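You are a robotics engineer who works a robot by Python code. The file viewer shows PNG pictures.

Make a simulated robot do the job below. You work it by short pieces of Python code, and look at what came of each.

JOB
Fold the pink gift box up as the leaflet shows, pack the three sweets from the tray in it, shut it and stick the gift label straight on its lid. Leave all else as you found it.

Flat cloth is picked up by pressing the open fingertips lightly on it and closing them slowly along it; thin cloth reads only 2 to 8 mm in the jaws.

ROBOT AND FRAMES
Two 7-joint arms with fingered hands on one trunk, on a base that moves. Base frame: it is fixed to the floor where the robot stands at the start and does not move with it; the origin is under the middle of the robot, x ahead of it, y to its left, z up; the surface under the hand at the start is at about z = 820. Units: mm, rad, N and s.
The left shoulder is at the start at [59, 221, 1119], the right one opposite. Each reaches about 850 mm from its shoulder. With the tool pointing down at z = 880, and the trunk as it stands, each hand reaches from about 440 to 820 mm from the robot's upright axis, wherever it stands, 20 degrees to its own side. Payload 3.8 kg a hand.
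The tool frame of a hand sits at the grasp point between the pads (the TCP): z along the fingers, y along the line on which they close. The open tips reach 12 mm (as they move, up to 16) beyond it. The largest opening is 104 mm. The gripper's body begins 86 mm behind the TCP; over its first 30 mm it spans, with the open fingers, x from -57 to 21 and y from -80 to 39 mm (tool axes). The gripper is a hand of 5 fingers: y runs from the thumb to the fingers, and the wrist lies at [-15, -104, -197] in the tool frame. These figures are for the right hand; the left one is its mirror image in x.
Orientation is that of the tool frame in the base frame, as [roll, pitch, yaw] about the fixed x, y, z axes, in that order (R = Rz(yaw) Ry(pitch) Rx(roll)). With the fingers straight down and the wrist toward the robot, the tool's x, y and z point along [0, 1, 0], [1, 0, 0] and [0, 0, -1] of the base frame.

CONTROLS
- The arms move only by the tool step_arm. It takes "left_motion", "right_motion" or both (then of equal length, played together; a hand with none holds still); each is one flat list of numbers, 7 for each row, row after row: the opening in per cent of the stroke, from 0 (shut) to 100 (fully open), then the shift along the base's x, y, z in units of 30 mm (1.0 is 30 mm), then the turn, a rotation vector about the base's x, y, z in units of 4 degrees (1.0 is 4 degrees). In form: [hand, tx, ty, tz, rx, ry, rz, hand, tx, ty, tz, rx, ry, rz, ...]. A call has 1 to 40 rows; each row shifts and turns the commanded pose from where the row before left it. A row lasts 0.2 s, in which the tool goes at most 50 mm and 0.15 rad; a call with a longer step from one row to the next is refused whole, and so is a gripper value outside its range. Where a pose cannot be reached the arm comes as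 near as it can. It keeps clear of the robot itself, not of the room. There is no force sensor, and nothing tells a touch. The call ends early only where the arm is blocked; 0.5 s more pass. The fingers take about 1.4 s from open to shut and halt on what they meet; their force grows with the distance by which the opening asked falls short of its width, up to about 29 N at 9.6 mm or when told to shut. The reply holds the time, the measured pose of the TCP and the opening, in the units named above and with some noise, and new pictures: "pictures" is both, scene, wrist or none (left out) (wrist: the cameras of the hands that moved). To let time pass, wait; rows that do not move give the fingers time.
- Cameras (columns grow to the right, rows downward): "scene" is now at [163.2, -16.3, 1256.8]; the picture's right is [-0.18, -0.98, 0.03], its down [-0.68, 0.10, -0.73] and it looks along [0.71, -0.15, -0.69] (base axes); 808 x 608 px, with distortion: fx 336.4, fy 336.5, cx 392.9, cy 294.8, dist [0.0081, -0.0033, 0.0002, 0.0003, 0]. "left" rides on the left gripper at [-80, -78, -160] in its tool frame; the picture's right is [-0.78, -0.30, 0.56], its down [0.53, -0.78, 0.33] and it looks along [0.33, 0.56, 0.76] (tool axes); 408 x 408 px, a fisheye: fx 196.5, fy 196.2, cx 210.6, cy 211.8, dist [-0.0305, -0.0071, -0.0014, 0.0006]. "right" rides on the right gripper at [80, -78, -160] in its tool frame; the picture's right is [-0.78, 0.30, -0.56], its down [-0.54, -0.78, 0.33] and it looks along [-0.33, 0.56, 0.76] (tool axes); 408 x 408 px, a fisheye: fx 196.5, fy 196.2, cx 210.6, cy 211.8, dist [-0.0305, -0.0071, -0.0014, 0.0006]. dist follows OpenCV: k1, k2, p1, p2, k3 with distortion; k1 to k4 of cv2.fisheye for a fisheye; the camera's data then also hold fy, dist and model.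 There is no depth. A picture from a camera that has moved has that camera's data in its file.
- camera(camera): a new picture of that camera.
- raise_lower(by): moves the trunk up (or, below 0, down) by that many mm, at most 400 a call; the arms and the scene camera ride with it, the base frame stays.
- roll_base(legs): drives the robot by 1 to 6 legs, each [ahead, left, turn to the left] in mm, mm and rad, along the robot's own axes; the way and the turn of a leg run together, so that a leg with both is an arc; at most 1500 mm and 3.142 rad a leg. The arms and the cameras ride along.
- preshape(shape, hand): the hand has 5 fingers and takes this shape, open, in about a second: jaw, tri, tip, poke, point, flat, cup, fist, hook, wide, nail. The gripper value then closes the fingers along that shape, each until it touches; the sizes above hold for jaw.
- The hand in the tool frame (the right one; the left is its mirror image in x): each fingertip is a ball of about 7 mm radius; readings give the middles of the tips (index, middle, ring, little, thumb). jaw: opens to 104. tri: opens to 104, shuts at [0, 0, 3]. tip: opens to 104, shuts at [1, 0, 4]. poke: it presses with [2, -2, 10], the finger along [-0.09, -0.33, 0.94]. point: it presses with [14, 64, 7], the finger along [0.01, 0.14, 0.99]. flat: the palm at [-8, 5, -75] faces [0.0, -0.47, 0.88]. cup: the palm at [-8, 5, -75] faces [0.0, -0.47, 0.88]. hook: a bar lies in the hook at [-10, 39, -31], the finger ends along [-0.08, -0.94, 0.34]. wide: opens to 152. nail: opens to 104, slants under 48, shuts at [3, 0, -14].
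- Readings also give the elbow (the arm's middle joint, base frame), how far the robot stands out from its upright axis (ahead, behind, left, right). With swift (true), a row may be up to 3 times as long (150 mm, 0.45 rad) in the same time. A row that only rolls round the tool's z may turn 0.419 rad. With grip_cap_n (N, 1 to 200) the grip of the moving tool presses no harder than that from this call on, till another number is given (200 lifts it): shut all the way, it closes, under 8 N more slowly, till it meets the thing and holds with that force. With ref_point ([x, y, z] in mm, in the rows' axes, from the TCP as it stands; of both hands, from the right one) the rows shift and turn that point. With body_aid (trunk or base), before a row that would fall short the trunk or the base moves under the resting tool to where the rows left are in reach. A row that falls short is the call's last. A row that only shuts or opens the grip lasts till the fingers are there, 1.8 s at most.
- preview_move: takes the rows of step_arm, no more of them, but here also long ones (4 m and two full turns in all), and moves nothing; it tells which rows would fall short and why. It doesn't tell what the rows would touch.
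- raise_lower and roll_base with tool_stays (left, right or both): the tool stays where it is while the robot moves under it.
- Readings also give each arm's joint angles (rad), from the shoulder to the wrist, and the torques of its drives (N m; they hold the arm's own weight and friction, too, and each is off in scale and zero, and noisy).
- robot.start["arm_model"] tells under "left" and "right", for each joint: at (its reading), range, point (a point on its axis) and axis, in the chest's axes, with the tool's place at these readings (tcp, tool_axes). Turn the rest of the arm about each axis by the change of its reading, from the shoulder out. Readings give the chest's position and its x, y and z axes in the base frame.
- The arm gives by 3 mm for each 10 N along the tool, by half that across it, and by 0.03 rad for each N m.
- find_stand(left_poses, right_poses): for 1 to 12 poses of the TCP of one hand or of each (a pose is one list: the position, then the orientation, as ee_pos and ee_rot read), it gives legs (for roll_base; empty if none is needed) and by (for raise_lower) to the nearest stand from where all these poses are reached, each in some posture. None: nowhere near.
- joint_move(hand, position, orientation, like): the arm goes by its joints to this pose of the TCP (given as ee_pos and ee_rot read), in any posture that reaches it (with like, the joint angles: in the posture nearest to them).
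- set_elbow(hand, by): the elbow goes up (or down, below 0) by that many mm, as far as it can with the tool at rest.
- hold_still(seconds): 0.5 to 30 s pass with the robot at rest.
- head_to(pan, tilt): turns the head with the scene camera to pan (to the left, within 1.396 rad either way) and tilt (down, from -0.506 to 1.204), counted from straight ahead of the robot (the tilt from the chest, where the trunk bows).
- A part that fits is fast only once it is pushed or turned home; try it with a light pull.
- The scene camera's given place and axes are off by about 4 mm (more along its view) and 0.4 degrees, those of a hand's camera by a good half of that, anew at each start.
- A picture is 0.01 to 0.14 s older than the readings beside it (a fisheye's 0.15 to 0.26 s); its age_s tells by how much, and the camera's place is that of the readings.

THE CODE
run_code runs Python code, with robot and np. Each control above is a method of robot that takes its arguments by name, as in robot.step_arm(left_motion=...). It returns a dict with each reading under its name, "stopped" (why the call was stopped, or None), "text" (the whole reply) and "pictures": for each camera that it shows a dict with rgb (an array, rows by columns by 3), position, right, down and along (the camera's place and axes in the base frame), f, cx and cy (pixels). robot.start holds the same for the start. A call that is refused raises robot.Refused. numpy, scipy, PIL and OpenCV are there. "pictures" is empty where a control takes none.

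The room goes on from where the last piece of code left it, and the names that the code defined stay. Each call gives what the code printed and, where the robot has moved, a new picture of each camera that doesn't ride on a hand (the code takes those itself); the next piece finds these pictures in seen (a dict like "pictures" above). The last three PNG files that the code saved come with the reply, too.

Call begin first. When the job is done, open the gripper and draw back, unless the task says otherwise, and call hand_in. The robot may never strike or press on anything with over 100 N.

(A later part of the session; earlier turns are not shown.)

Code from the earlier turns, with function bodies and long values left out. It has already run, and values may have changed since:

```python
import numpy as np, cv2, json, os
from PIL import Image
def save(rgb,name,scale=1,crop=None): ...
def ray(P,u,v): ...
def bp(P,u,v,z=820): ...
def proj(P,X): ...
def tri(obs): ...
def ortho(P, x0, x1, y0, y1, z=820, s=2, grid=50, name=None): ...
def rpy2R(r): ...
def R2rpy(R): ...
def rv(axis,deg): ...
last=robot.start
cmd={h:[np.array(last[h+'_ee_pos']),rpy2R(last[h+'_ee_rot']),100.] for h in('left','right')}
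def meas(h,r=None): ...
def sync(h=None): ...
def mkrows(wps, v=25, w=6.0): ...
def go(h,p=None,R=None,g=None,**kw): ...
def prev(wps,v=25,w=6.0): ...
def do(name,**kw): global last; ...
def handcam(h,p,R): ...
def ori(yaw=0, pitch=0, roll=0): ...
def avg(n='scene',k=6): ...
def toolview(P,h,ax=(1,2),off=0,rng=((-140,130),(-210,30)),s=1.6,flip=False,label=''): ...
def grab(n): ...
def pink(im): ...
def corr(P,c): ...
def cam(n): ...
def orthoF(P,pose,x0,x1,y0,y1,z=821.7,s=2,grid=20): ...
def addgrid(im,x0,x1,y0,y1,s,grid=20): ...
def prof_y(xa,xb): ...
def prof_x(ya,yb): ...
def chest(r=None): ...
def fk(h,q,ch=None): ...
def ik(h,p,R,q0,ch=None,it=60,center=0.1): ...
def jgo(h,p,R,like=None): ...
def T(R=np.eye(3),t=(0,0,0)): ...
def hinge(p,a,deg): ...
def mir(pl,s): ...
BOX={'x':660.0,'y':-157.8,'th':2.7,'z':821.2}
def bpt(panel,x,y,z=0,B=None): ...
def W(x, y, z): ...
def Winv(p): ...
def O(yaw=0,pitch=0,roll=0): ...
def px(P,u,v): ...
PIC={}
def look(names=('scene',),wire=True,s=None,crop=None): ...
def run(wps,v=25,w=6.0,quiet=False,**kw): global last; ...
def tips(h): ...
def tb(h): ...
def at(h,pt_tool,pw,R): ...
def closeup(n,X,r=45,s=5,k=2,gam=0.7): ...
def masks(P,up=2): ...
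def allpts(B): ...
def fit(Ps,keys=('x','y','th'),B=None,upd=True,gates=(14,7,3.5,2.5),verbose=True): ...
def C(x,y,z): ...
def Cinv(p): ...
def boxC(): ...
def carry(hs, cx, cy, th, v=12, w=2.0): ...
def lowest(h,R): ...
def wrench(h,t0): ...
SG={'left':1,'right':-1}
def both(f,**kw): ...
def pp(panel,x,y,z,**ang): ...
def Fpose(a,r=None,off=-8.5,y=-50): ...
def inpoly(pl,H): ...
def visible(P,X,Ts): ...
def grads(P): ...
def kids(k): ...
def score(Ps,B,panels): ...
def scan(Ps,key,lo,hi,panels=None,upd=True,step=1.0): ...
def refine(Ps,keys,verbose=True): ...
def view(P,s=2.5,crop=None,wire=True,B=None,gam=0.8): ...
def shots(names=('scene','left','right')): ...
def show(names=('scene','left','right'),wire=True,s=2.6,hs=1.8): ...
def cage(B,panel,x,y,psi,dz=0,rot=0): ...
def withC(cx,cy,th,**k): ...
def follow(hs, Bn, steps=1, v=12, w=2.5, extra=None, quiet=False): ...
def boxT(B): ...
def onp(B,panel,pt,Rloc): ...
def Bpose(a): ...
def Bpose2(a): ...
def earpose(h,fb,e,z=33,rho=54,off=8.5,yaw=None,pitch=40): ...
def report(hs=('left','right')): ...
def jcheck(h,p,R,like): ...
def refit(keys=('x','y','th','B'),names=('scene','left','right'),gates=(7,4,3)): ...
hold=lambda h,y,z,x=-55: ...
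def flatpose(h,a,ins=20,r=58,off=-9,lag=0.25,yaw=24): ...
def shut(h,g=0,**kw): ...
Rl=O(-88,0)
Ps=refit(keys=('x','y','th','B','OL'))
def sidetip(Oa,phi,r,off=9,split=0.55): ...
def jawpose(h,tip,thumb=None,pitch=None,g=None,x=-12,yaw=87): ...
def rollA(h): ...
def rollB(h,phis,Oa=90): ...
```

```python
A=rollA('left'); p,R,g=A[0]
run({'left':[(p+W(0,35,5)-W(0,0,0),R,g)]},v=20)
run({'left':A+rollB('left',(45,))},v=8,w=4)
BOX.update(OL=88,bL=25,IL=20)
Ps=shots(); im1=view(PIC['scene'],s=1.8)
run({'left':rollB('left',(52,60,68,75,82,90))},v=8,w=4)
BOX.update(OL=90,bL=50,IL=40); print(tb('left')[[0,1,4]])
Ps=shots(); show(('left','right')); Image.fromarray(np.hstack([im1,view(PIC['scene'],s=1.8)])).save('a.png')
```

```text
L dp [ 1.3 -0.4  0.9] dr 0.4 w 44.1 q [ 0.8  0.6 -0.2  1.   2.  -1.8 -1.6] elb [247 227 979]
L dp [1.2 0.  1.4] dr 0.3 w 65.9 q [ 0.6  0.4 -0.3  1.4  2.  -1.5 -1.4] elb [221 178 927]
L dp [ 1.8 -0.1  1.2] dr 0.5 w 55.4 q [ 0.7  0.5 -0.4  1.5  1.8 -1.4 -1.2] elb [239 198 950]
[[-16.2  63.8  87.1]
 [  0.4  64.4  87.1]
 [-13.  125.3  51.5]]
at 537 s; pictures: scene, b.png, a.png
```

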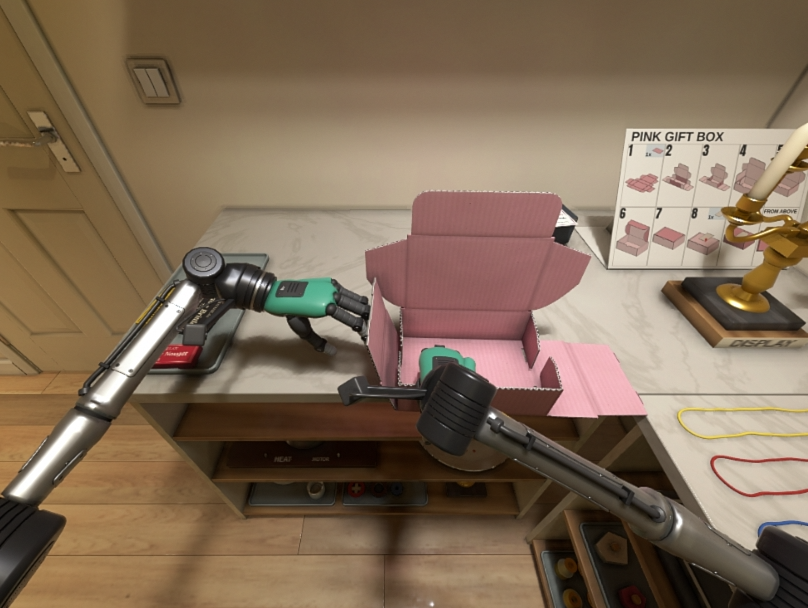

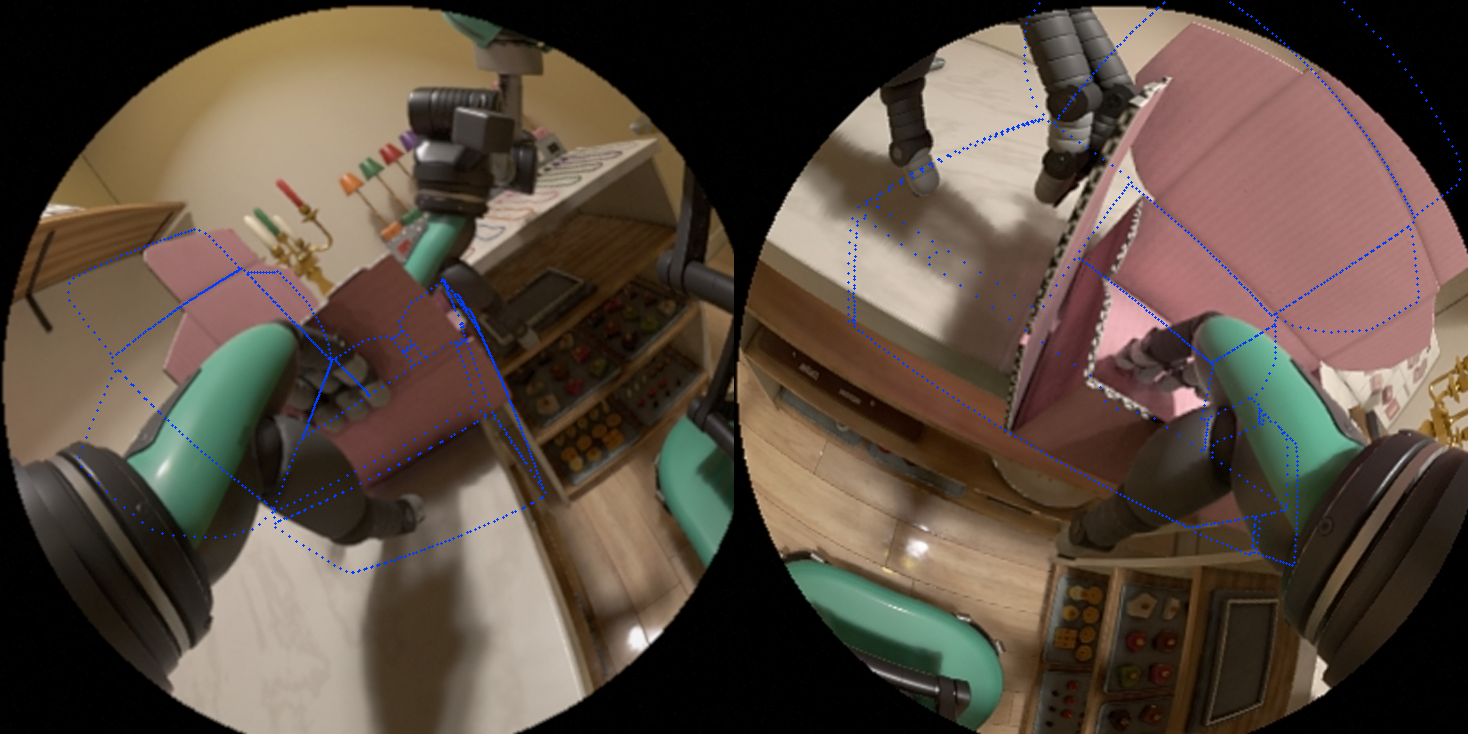

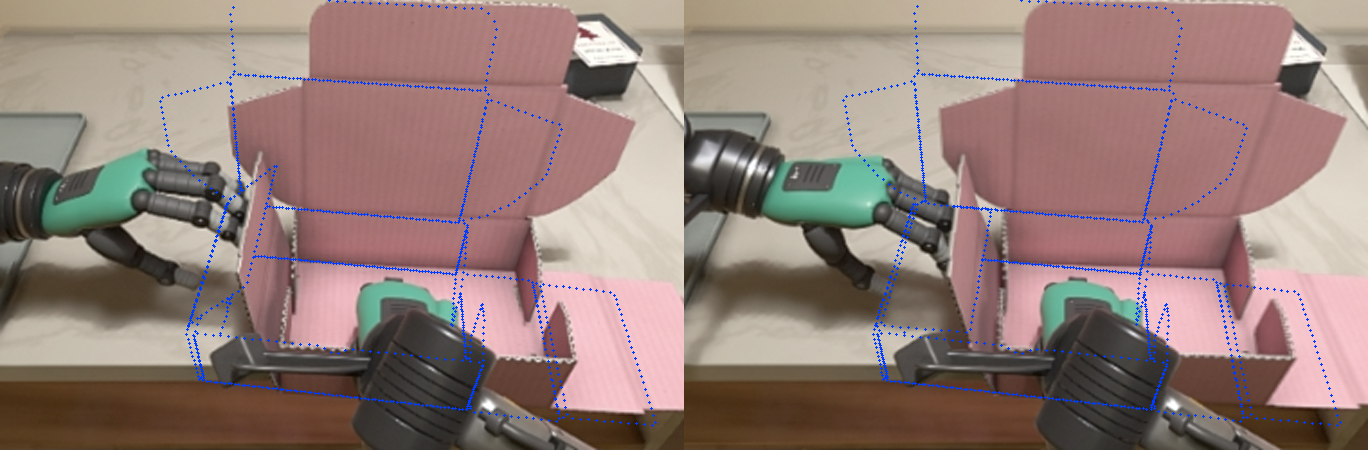

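```python
print(tb('right'),last['right_fingertips'],last['right_joint torques'],Winv(cmd['right'][0]),Winv(meas('right')[0]))
go('left',cmd['left'][0]+W(0,70,25)-W(0,0,0),v=15)
BOX.update(OL=60,bL=0,IL=0); BOX['y']-=100; BOX['x']-=5; BOX['th']+=3
Ps=refit(keys=('x','y','th'),names=('scene',),gates=(30,20,10,5))
Ps=refit(keys=('x','y','th','B','OL'),gates=(10,5,3)); print(tb('right')); show(s=2.2)
```

```text
[[   5.   -29.3   11.7]
 [   4.5  -46.4   11.3]
 [   4.5  -62.5   13.8]
 [  -0.6  -78.2   33.7]
 [-113.2  -35.9    2.5]] [[6.0, 59.4, 3.2], [-11.1, 58.9, 3.6], [-27.2, 59.1, 1.2], [-43.0, 55.8, -19.1], [-0.8, -59.1, 2.0]] [9.16, -0.41, 5.0, 5.99, -0.97, 0.25, 0.07] [-55.7750603  -34.95507872   5.2       ] [-54.46001234 -35.19166048   9.7       ]
L dp [ 0.5 -1.8  1.6] dr 0.5 w 55.5 q [ 0.7  0.6 -0.3  1.4  1.9 -1.5 -1.3] elb [236 225 964]
fit {'x': '537.3±0.3', 'y': '-262.9±0.2', 'th': '0.8±0.1'} n [225] rms 0.75
C (array([ 40.5, -99.3]), -1.9)
fit {'x': '537.2±0.4', 'y': '-262.9±0.2', 'th': '0.8±0.1', 'B': '88.6±0.1', 'OL': '59.1±0.2'} n [226, 97, 115] rms 0.83
C (array([ 40.4, -99.2]), -1.9)
[[   2.5   64.9   11.7]
 [   0.5   47.9   11.3]
 [  -0.9   31.8   13.8]
 [  -7.3   16.6   33.7]
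 [-115.8   68.4    2.5]]
at 539 s; pictures: scene, a.png, b.png
```

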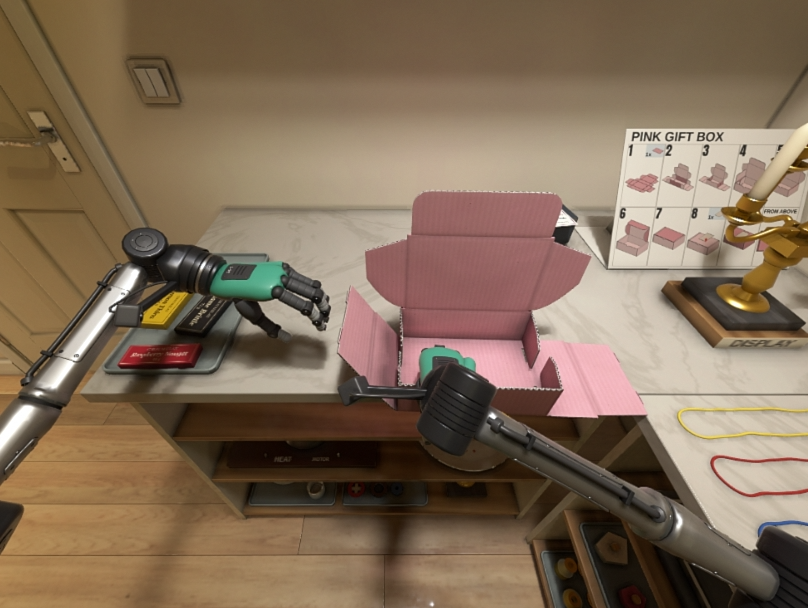

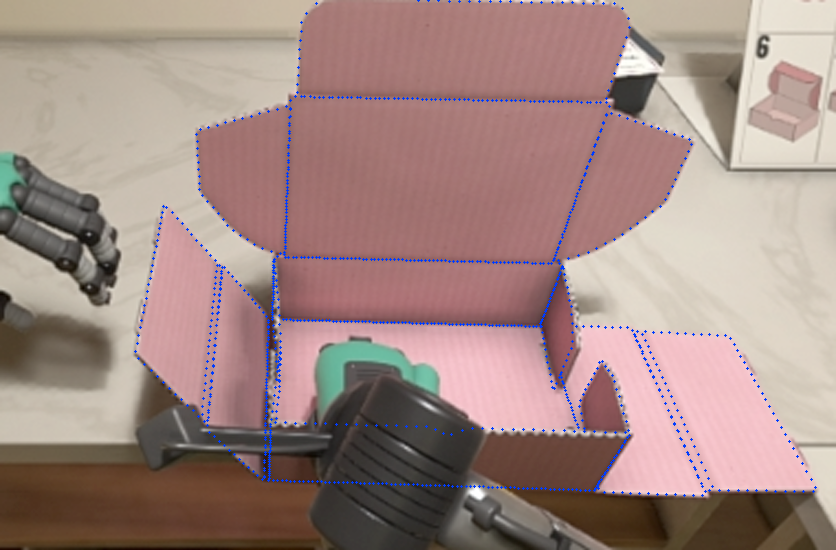

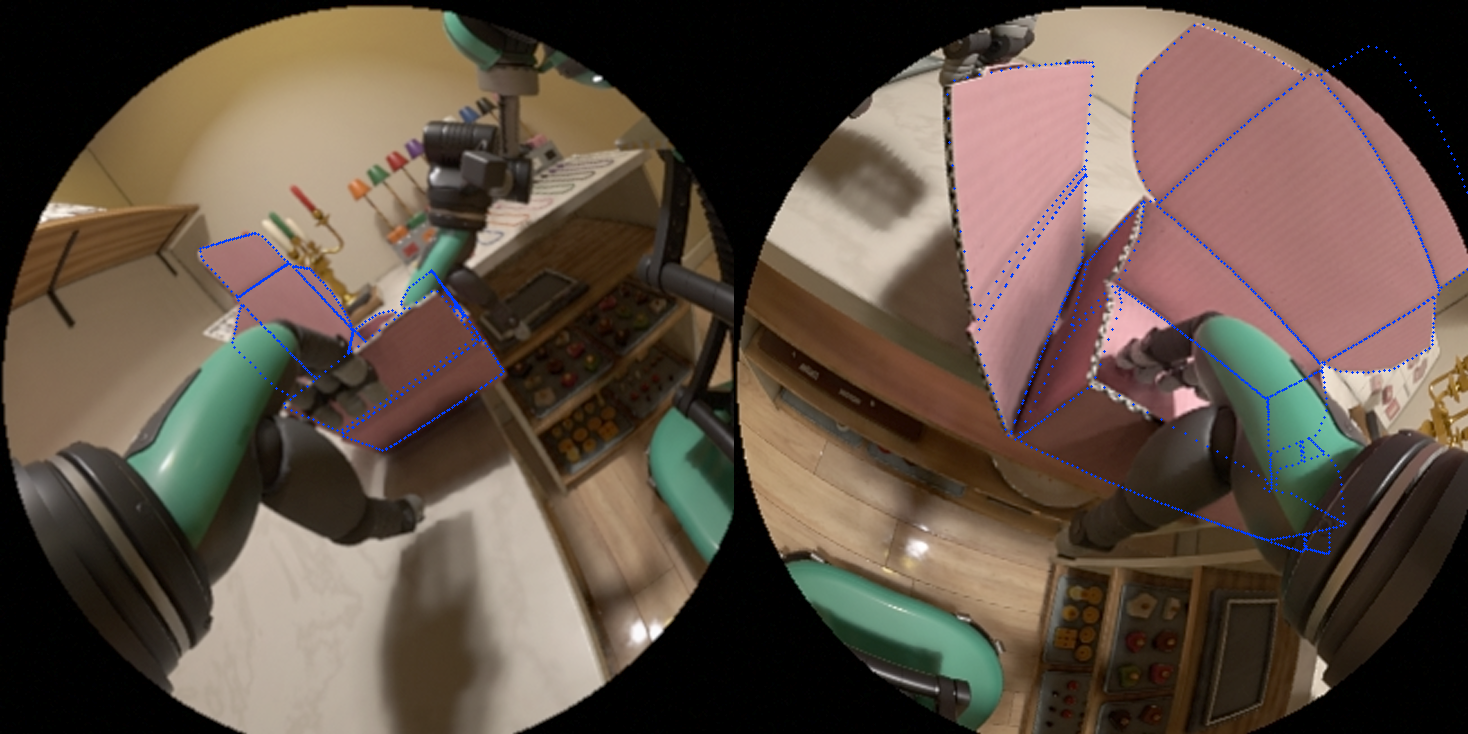

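```python
sync('right')
def force(h,t0):
    q=last[h+'_joint angles']; pp_,RR_,pts,axs=fk(h,q); c=tips(h)[:2].mean(0)
    J=np.cross(axs,c-pts)/1000; dt=np.array(last[h+'_joint torques'])-t0
    return -np.linalg.lstsq(J,dt,rcond=None)[0].round(1)
def pin(h,y,x=-52,z=2):
    run({h:[hold(h,y,22,x)]},v=15,quiet=True); t0=np.array(last[h+'_joint torques'])
    e=meas(h)[0]-cmd[h][0]
    run({h:[hold(h,y,z,x)]},v=6,quiet=True); print('pin',tb(h)[:2,2],'free err',e.round(1),'dp',(meas(h)[0]-cmd[h][0]).round(1),'F',force(h,t0))
go('right',cmd['right'][0]+[0,0,14],v=8,quiet=True)
pin('right',-35)
A=rollA('left'); p,R,g=A[0]
run({'left':[(p+W(0,15,3)-W(0,0,0),R,g)]},v=20)
run({'left':A},v=8,w=4)
BOX.update(OL=88,bL=16,IL=14)
Ps=refit(keys=('x','y','th','B')); scan(Ps,'F',75,100,panels=['F']); show(s=2.2)
```

```text
pin [10.8 10.5] free err [1.4 1.9 2.7] dp [0.  0.2 5.3] F [2.5 1.4 6.7]
L dp [ 0.2 -0.1  1.5] dr 0.3 w 46.1 q [ 0.5  0.5 -0.2  1.5  2.  -1.4 -1.4] elb [197 214 932]
L dp [0.2 1.2 2.1] dr 0.3 w 65.6 q [ 0.5  0.3 -0.4  1.6  1.9 -1.2 -1.3] elb [214 162 915]
fit {'x': '538.0±0.5', 'y': '-262.7±0.2', 'th': '0.5±0.1', 'B': '88.8±0.1'} n [180, 41, 42] rms 0.74
C (array([ 41.2, -99. ]), -2.2)
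F [(89.0, 38.8), (100.0, -8.0), (77.0, -9.3)]
at 549 s; pictures: scene, a.png, b.png
```

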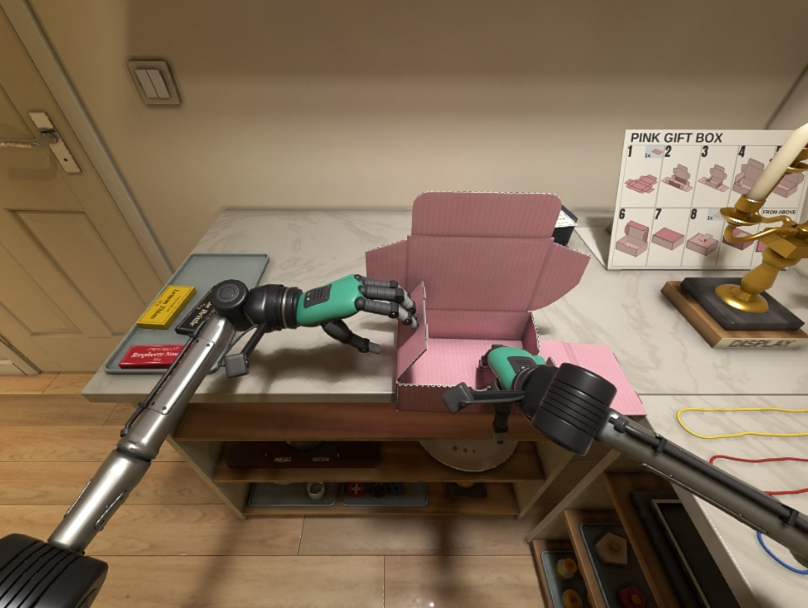

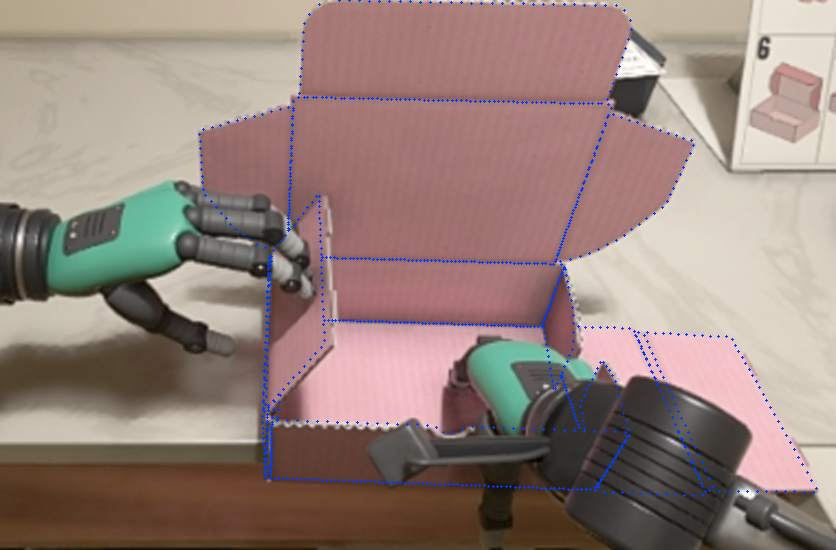

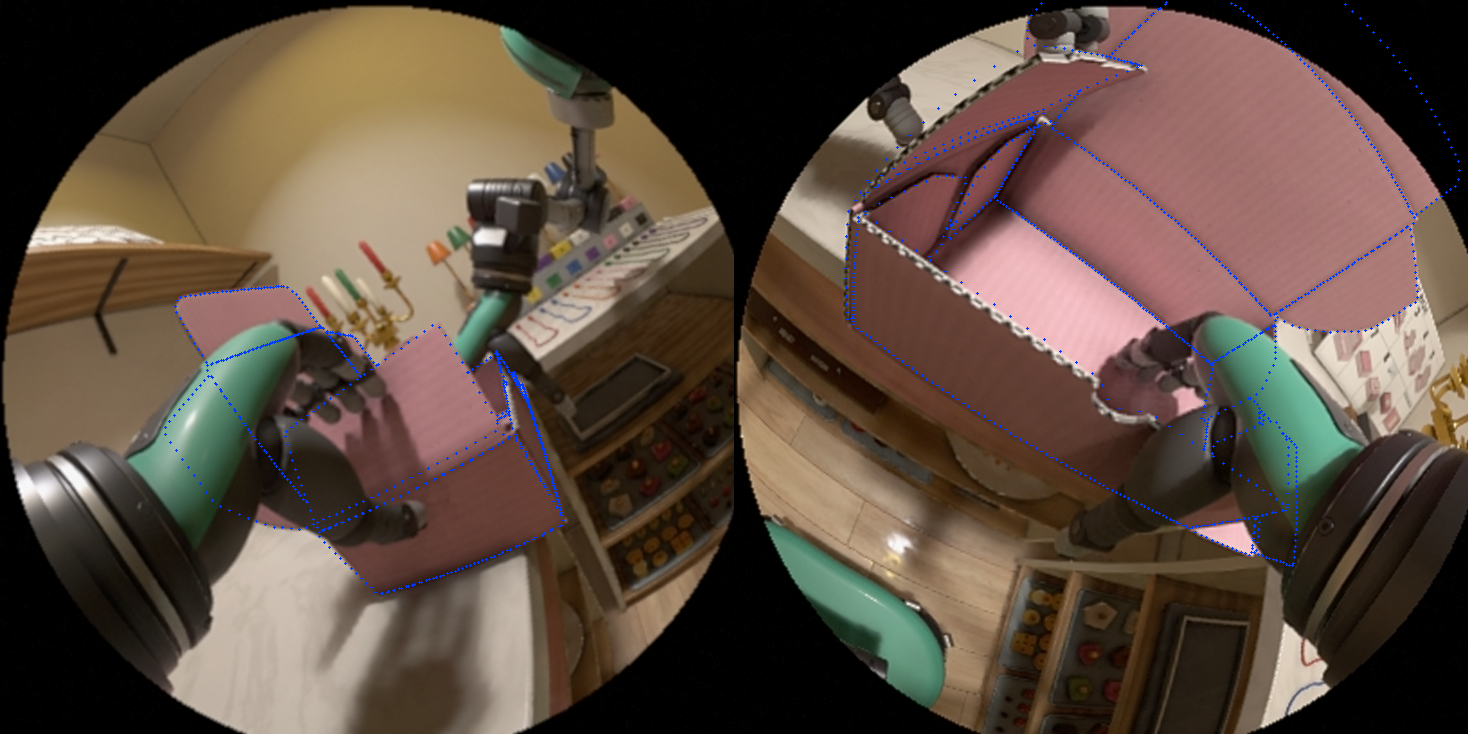

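```python
run({'left':rollB('left',(45,52,60,68,75,82,90))},v=8,w=4)
BOX.update(OL=90,bL=50,IL=40)
Ps=refit(keys=('x','y','th','B')); im1=view(PIC['scene'],s=1.8); im3=view(PIC['right'],s=1.8)
run({'left':rollB('left',(97,105,112,120))},v=8,w=4)
BOX.update(OL=90,bL=66,IL=54); print(tb('left')[[0,1,4]])
Ps=shots(); Image.fromarray(np.hstack([im1,view(PIC['scene'],s=1.8)])).save('a.png'); Image.fromarray(np.hstack([im3,view(PIC['right'],s=1.8)])).save('b.png')
```

```text
L dp [ 1.3 -0.7  1.9] dr 0.2 w 56.1 q [ 0.7  0.4 -0.5  1.6  1.6 -1.2 -1. ] elb [239 166 932]
fit {'x': '538.0±0.4', 'y': '-263.5±0.2', 'th': '0.7±0.1', 'B': '88.9±0.1'} n [185, 79, 76] rms 0.85
C (array([ 41.1, -99.8]), -2.0)
L dp [ 0.8 -0.3  1.8] dr 0.4 w 44.5 q [ 0.8  0.4 -0.7  1.6  1.4 -1.3 -0.8] elb [270 162 956]
[[-17.7  64.9  61.1]
 [ -0.3  65.2  61.4]
 [-13.8 122.5  47.3]]
at 553 s; pictures: scene, a.png, b.png
```

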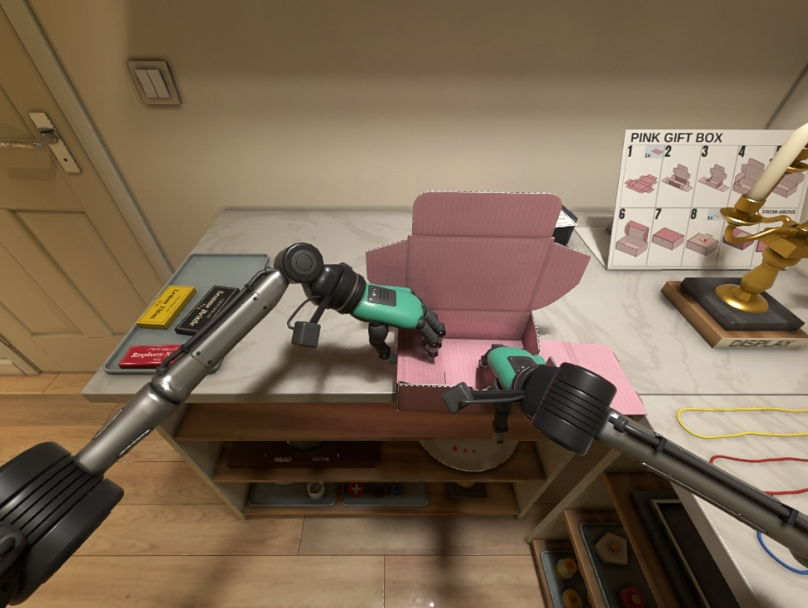

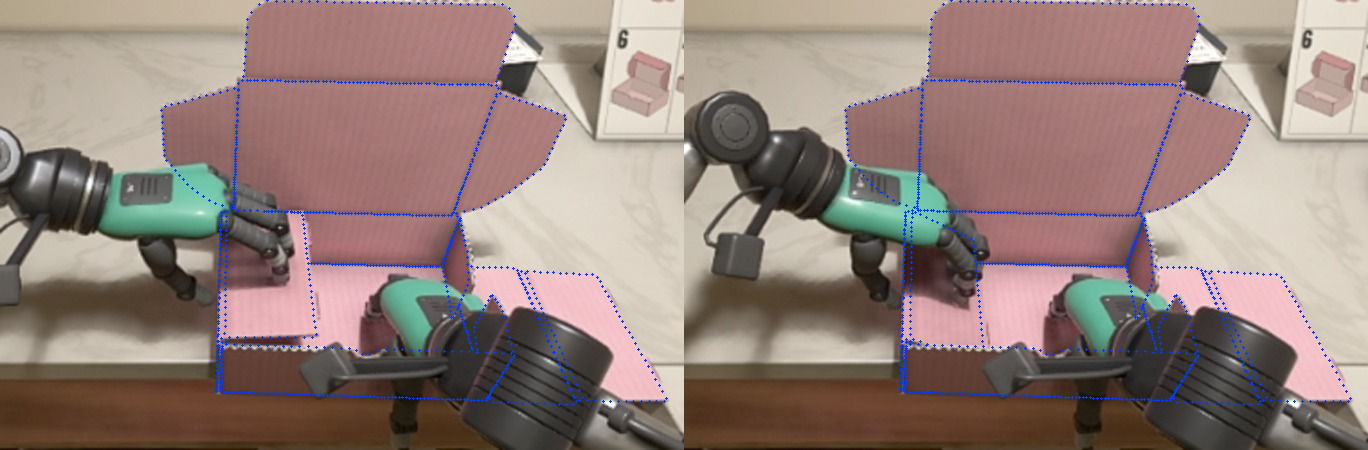

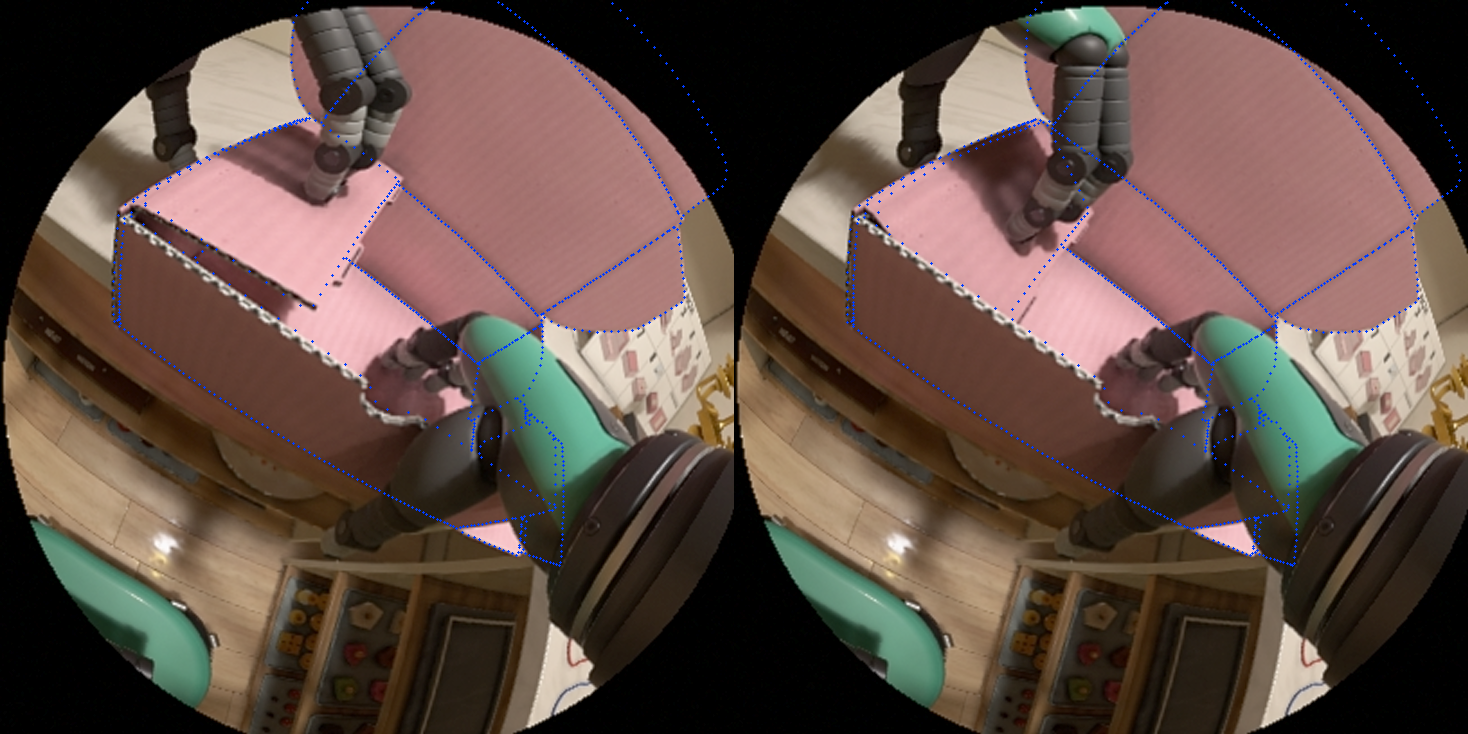

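```python
run({'left':rollB('left',(128,135,142,150,157,163))},v=8,w=4)
BOX.update(OL=90,bL=88,IL=75); print(tb('left')[[0,1,4]])
Ps=shots(); im1=view(PIC['scene'],s=1.8,wire=False); im3=view(PIC['right'],s=1.8,wire=False); im5=view(PIC['left'],s=1.8,wire=False)
run({'left':rollB('left',(168,172,176,180))},v=8,w=4); do('hold_still',seconds=0.6)
BOX.update(OL=90,bL=90,IL=90); print(tb('left')[[0,1,2,3,4]],last['left_gripper_width'])
Ps=shots(); Image.fromarray(np.hstack([im1,view(PIC['scene'],s=1.8,wire=False)])).save('a.png'); Image.fromarray(np.hstack([im3,view(PIC['right'],s=1.8,wire=False)])).save('b.png');Image.fromarray(np.hstack([im5,view(PIC['left'],s=1.8,wire=False)])).save('c.png')
```

```text
L dp [1.1 0.1 2.2] dr 0.4 w 28.2 q [ 1.   0.3 -0.9  1.6  1.2 -1.4 -0.7] elb [300 146 983]
[[-16.5  86.   31.7]
 [ -0.5  84.7  31.2]
 [-12.9 123.1  36. ]]
L dp [ 1.6 -5.8  7.8] dr 1.0 w 24.5 q [ 1.   0.3 -0.9  1.5  1.1 -1.5 -0.6] elb [308 140 987]
[[-16.3  88.   30.3]
 [  1.7  87.2  30.1]
 [ 18.   88.1  34.2]
 [ 32.6  89.2  45.1]
 [-12.  121.8  36.1]] 24.5
at 557 s; pictures: scene, a.png, b.png, c.png
```

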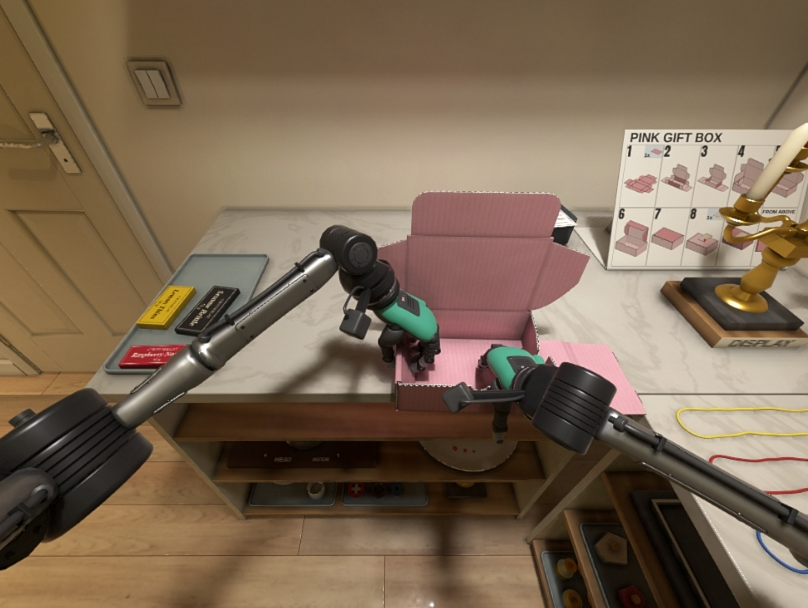

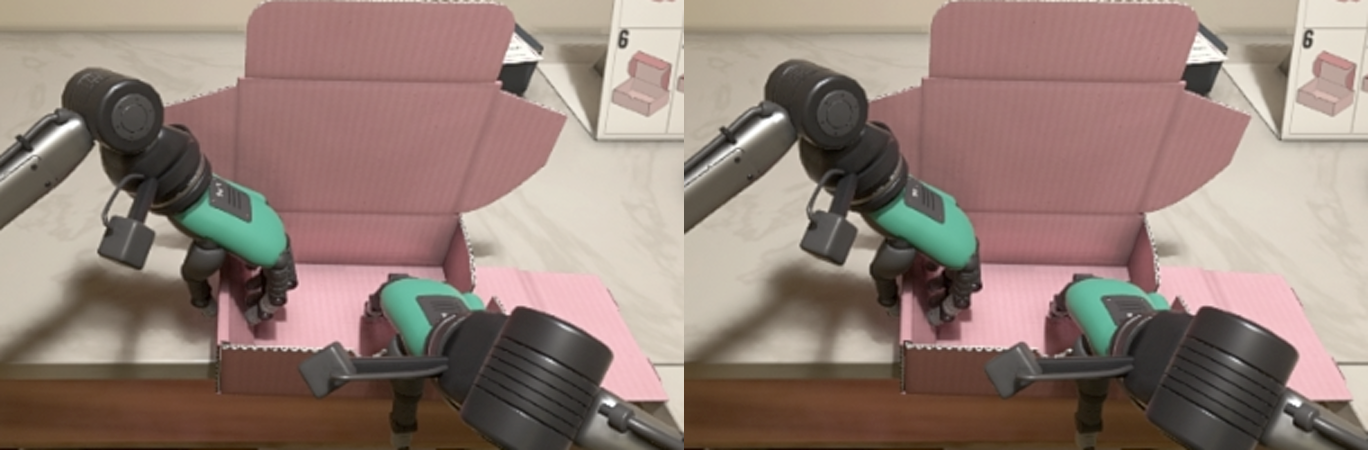

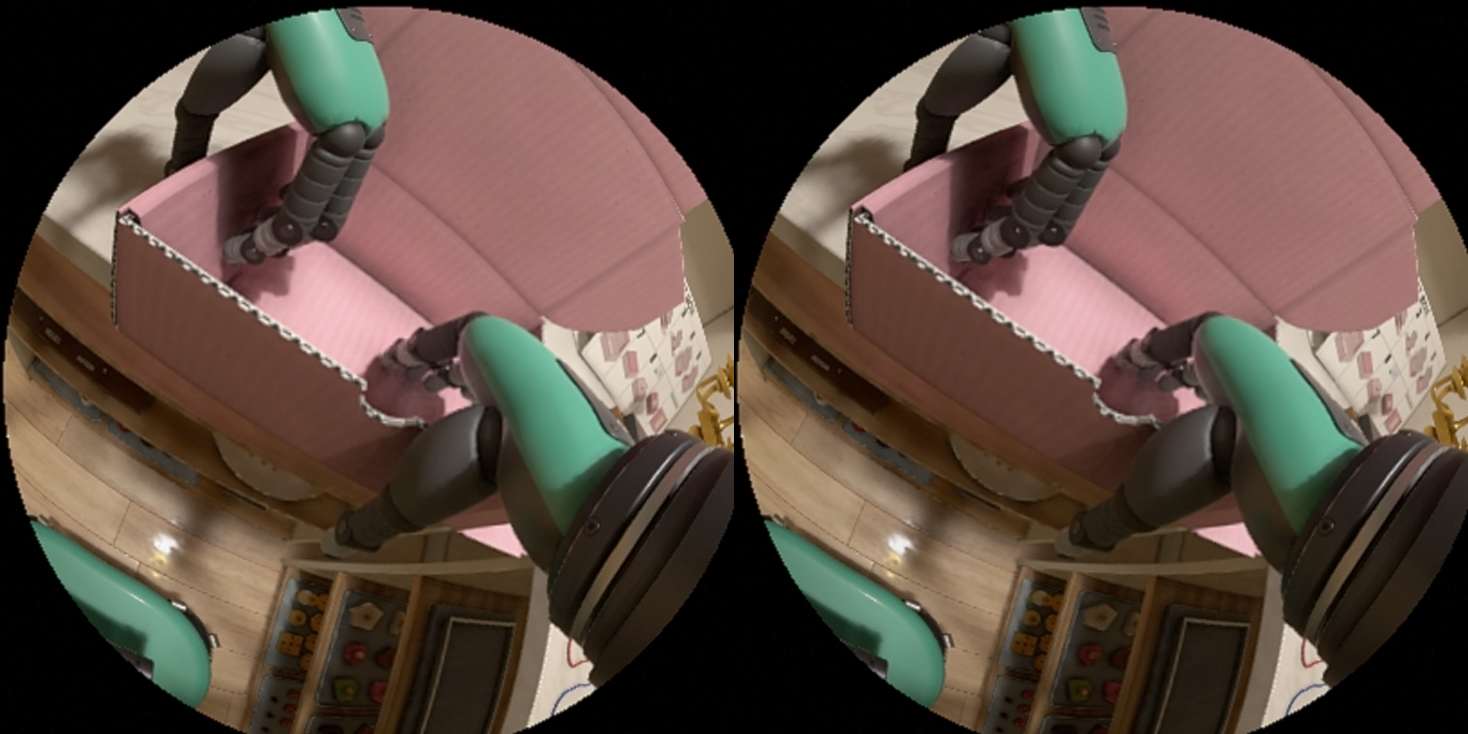

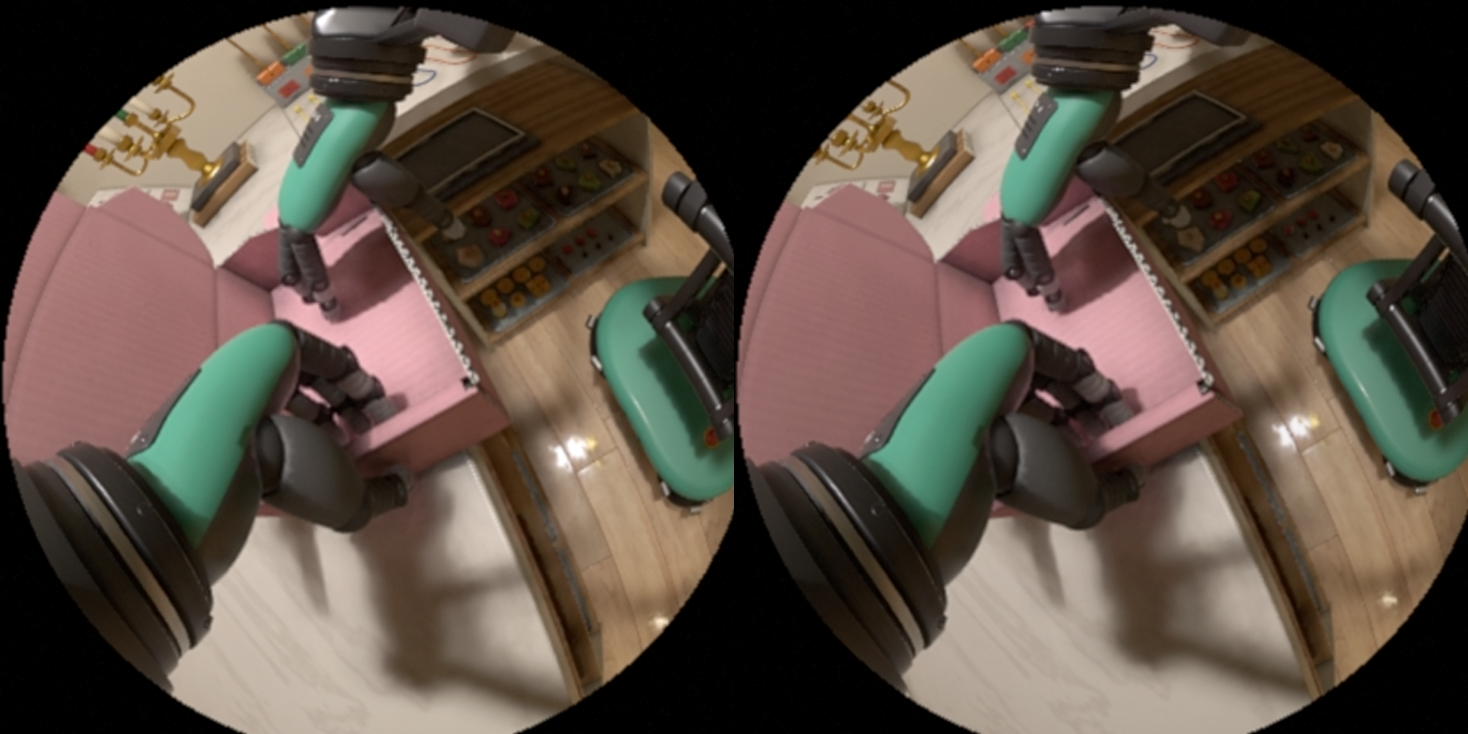

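```python
def st(h='left'): print('w',last[h+'_gripper_width'],tb(h)[[0,1,4]].tolist(),'dp',(meas(h)[0]-cmd[h][0]).round(1))
for i in range(3):
    go('left',cmd['left'][0]+[0,0,3],quiet=True); st()
go('left',g=3,quiet=True,grip_cap_n=22); do('hold_still',seconds=0.6); st()
Ps=shots(); show(('left','right'),wire=False)
```

```text
w 24.1 [[-17.5, 88.9, 30.0], [-0.2, 87.3, 28.3], [-13.2, 122.7, 35.9]] dp [ 0.4 -4.8  4.5]
w 23.4 [[-17.7, 89.1, 30.4], [-0.4, 87.5, 28.6], [-13.3, 122.9, 36.3]] dp [ 0.3 -4.6  1.9]
w 23.3 [[-16.9, 90.7, 31.8], [0.4, 89.1, 30.0], [-12.7, 124.5, 37.9]] dp [ 1.  -3.   0.4]
w 15.4 [[-16.2, 99.2, 32.8], [1.3, 97.4, 31.1], [-11.6, 124.7, 38.0]] dp [1.6 0.9 0.3]
at 561 s; pictures: scene, b.png
```

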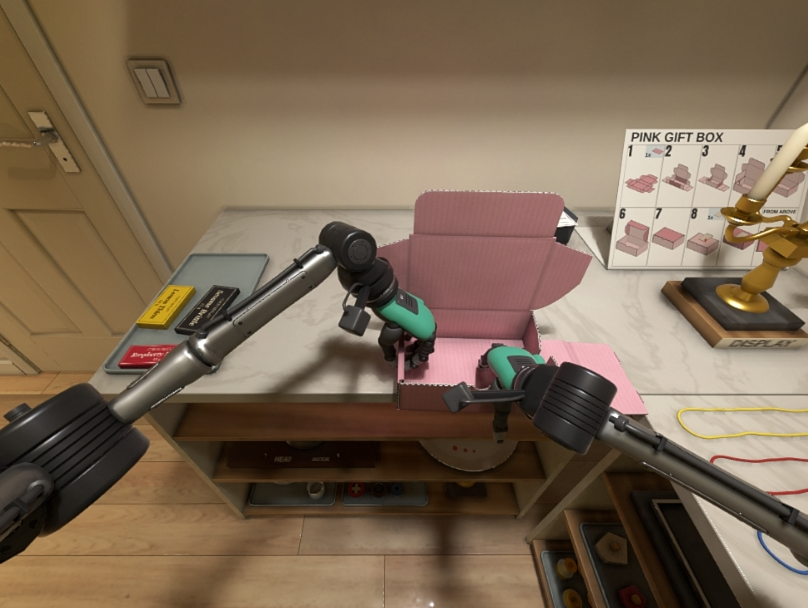

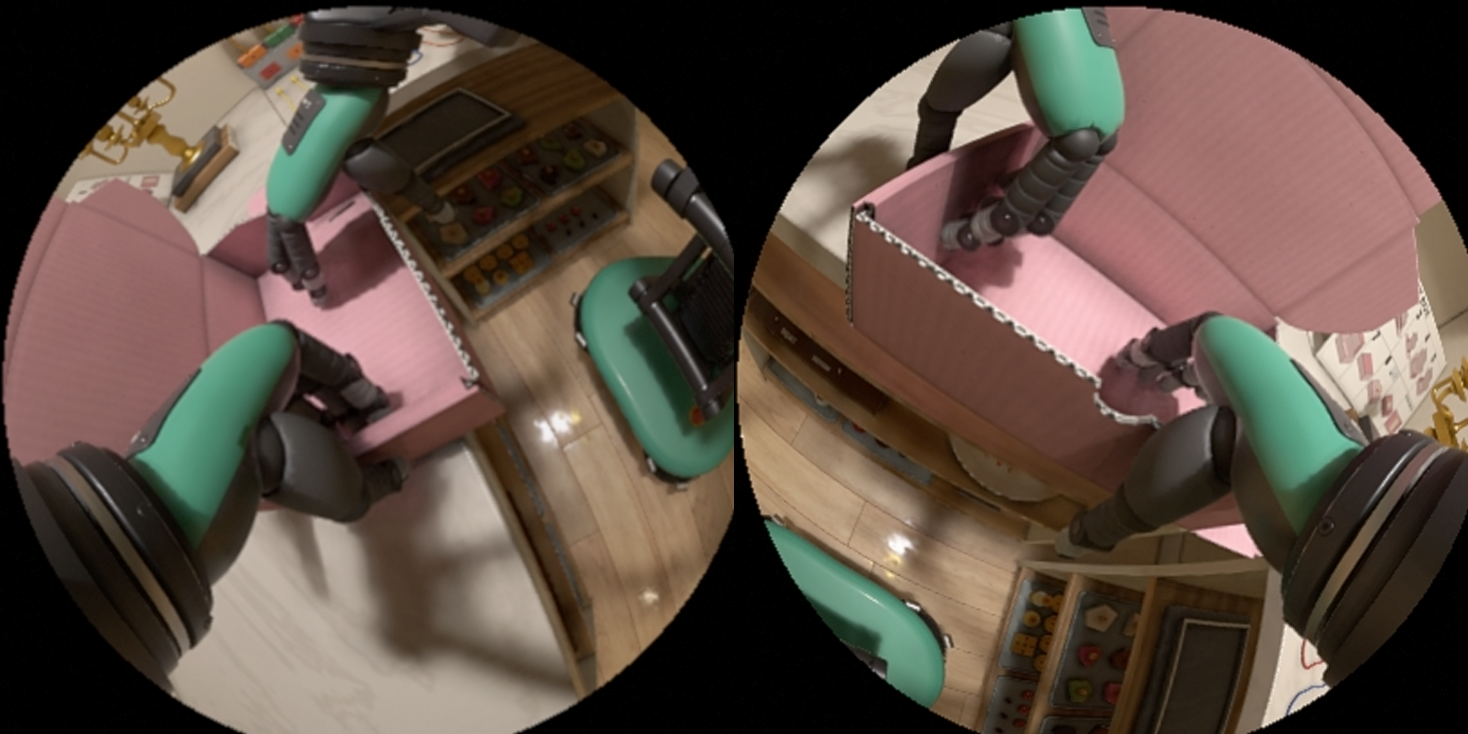

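```python
go('left',g=0,quiet=True,grip_cap_n=26); do('hold_still',seconds=0.6); st()
for i in range(2):
    go('left',cmd['left'][0]+[0,0,-2.5],quiet=True); st()
go('left',g=18,quiet=True); st(); go('left',g=26,quiet=True); st()
go('left',g=40,quiet=True); st()
go('left',cmd['left'][0]+W(0,10,90)-W(0,0,0),O(-87,0),v=15)
do('hold_still',seconds=1)
Ps=refit(); show(('left','right'),wire=False); Image.fromarray(np.hstack([closeup('scene',W(0,110,30),r=45,s=6),closeup('right',W(0,110,30),r=68,s=4)[:540]])).save('a.png')
```

```text
w 9.4 [[-11.2, 101.9, 33.8], [1.7, 102.6, 32.8], [-8.6, 120.7, 38.5]] dp [2.5 0.2 1.1]
w 8.6 [[-11.2, 100.1, 32.5], [1.7, 100.8, 31.6], [-8.6, 118.9, 37.2]] dp [ 2.5 -1.6  2.3]
w 8.6 [[-10.9, 101.2, 33.6], [1.5, 100.8, 31.2], [-8.7, 118.9, 36.8]] dp [ 2.3 -1.6  4.4]
w 17.8 [[-12.6, 96.2, 27.9], [1.3, 96.7, 26.9], [-10.3, 126.8, 34.1]] dp [ 2.1 -1.3  2.1]
w 26.2 [[-15.0, 90.4, 26.2], [1.4, 90.9, 27.1], [-11.0, 131.4, 35.3]] dp [ 2.3 -1.1  2.1]
w 40.1 [[-15.6, 83.0, 25.6], [1.8, 83.7, 25.4], [-11.2, 138.0, 36.5]] dp [ 2.2 -1.2  2.1]
L dp [ 1.6 -0.4  1.4] dr 0.2 w 41.2 q [ 1.   0.4 -0.8  1.7  1.3 -1.5 -0.6] elb [ 314  164 1002]
fit {'x': '541.3±0.5', 'y': '-264.2±0.2', 'th': '0.1±0.1', 'B': '89.4±0.1'} n [163, 127, 61] rms 0.88
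C (array([  44.4, -100.7]), -2.6)
at 569 s; pictures: scene, b.png, a.png
```

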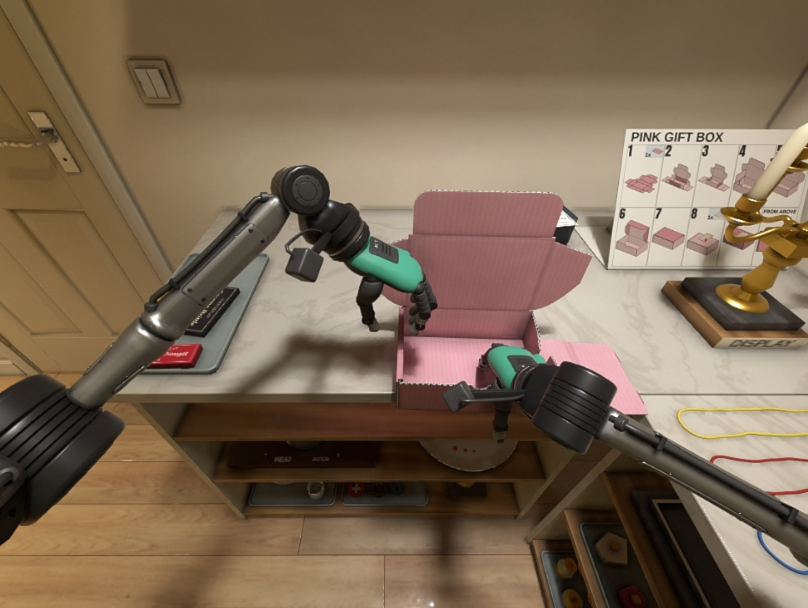

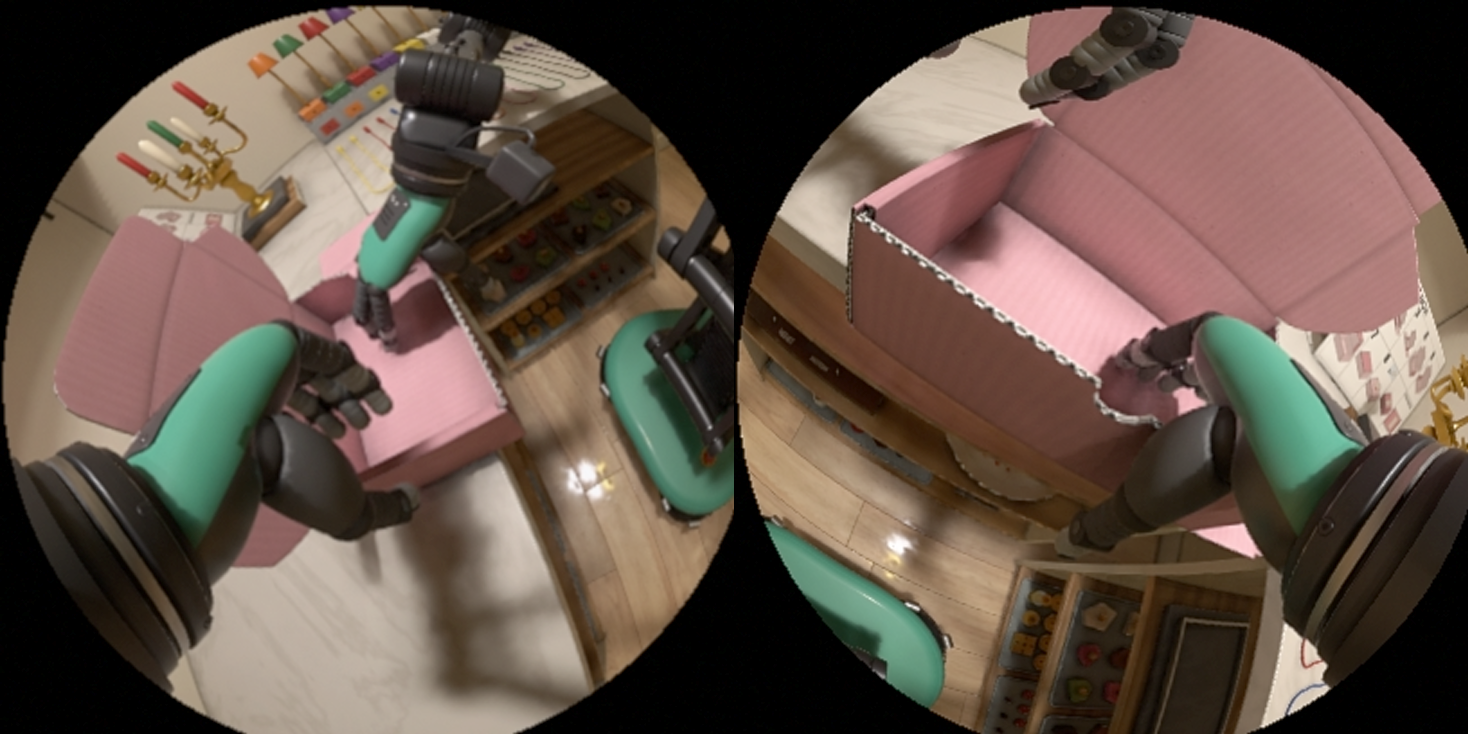

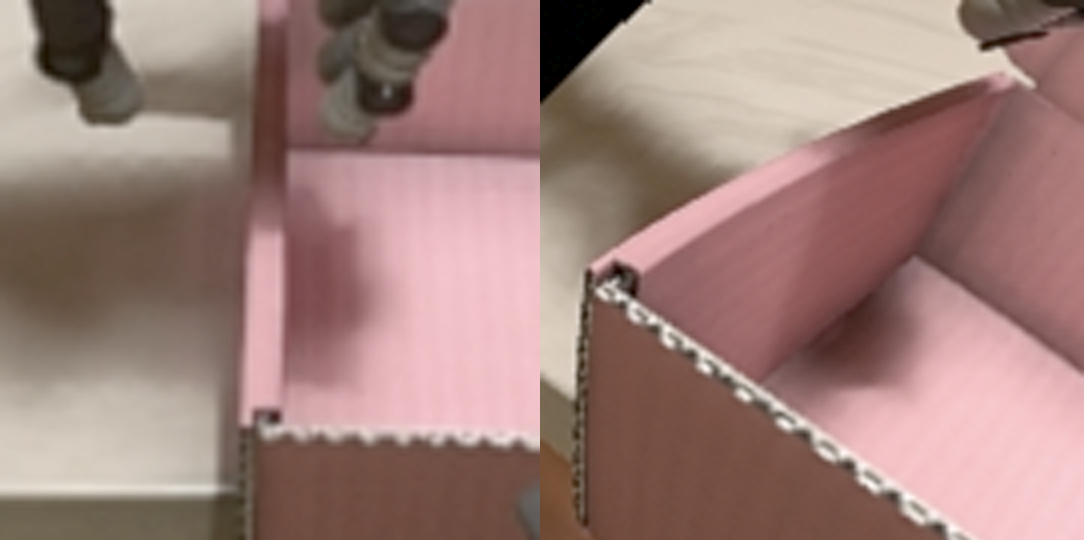

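```python
BOX.update(eFL=90,eBL=90,F=89)
run({'left':[(W(-15,112.2,100),O(-90,0),35),(W(-15,112.2,42),O(-90,0),35)]},v=15)
shut('left',12); go('left',g=0,quiet=True,grip_cap_n=10); st()
run({'right':[hold('right',-35,110)]},v=12)
run({'right':[(W(-90,-130,150),O(15,15),None)]})
Ps=refit()
follow(['left'],withC(36,25,2),3,v=14)
Ps=refit(gates=(14,7,4,3)); scan(Ps,'F',75,100,panels=['F']); scan(Ps,'eFR',70,115); scan(Ps,'eBR',75,115); show(('scene',),s=2.2)
```

```text
L dp [ 2.1 -0.1  0.9] dr 0.3 w 36.6 q [ 0.9  0.3 -0.8  1.5  1.3 -1.4 -0.8] elb [297 154 980]
w 9.9 [[-19.8, 103.0, 40.5], [-2.6, 102.3, 40.2], [-12.2, 122.8, 40.4]] dp [2.  0.2 1.4]
R dp [ 0.8 -1.2  0.6] dr 0.3 w 103.6 q [ 0.6  0.9 -0.6  2.4  0.5 -1.7  1. ] elb [ 230 -586  993]
NOTE ['right hand out of reach, approached as far as the arm can: row 2 (row 2: joint 4 at its end (1 is at the shoulder); short by 11.0 mm and 0.035 rad)']
STOPPED None
R dp [ 26.3  66.8 -26.2] dr 13.0 w 103.6 q [ 0.5  1.1 -0.5  2.5  0.6 -1.5  1. ] elb [ 191 -626 1030]
Traceback (most recent call last):
  File "code69", line 6, in <module>
    run({'right':[(W(-90,-130,150),O(15,15),None)]})
    ~~~^^^^^^^^^^^^^^^^^^^^^^^^^^^^^^^^^^^^^^^^^^^^^
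  File "code14", line 100, in run
    raise RuntimeError('move ended early')
RuntimeError: move ended early
at 577 s; pictures: scene
```

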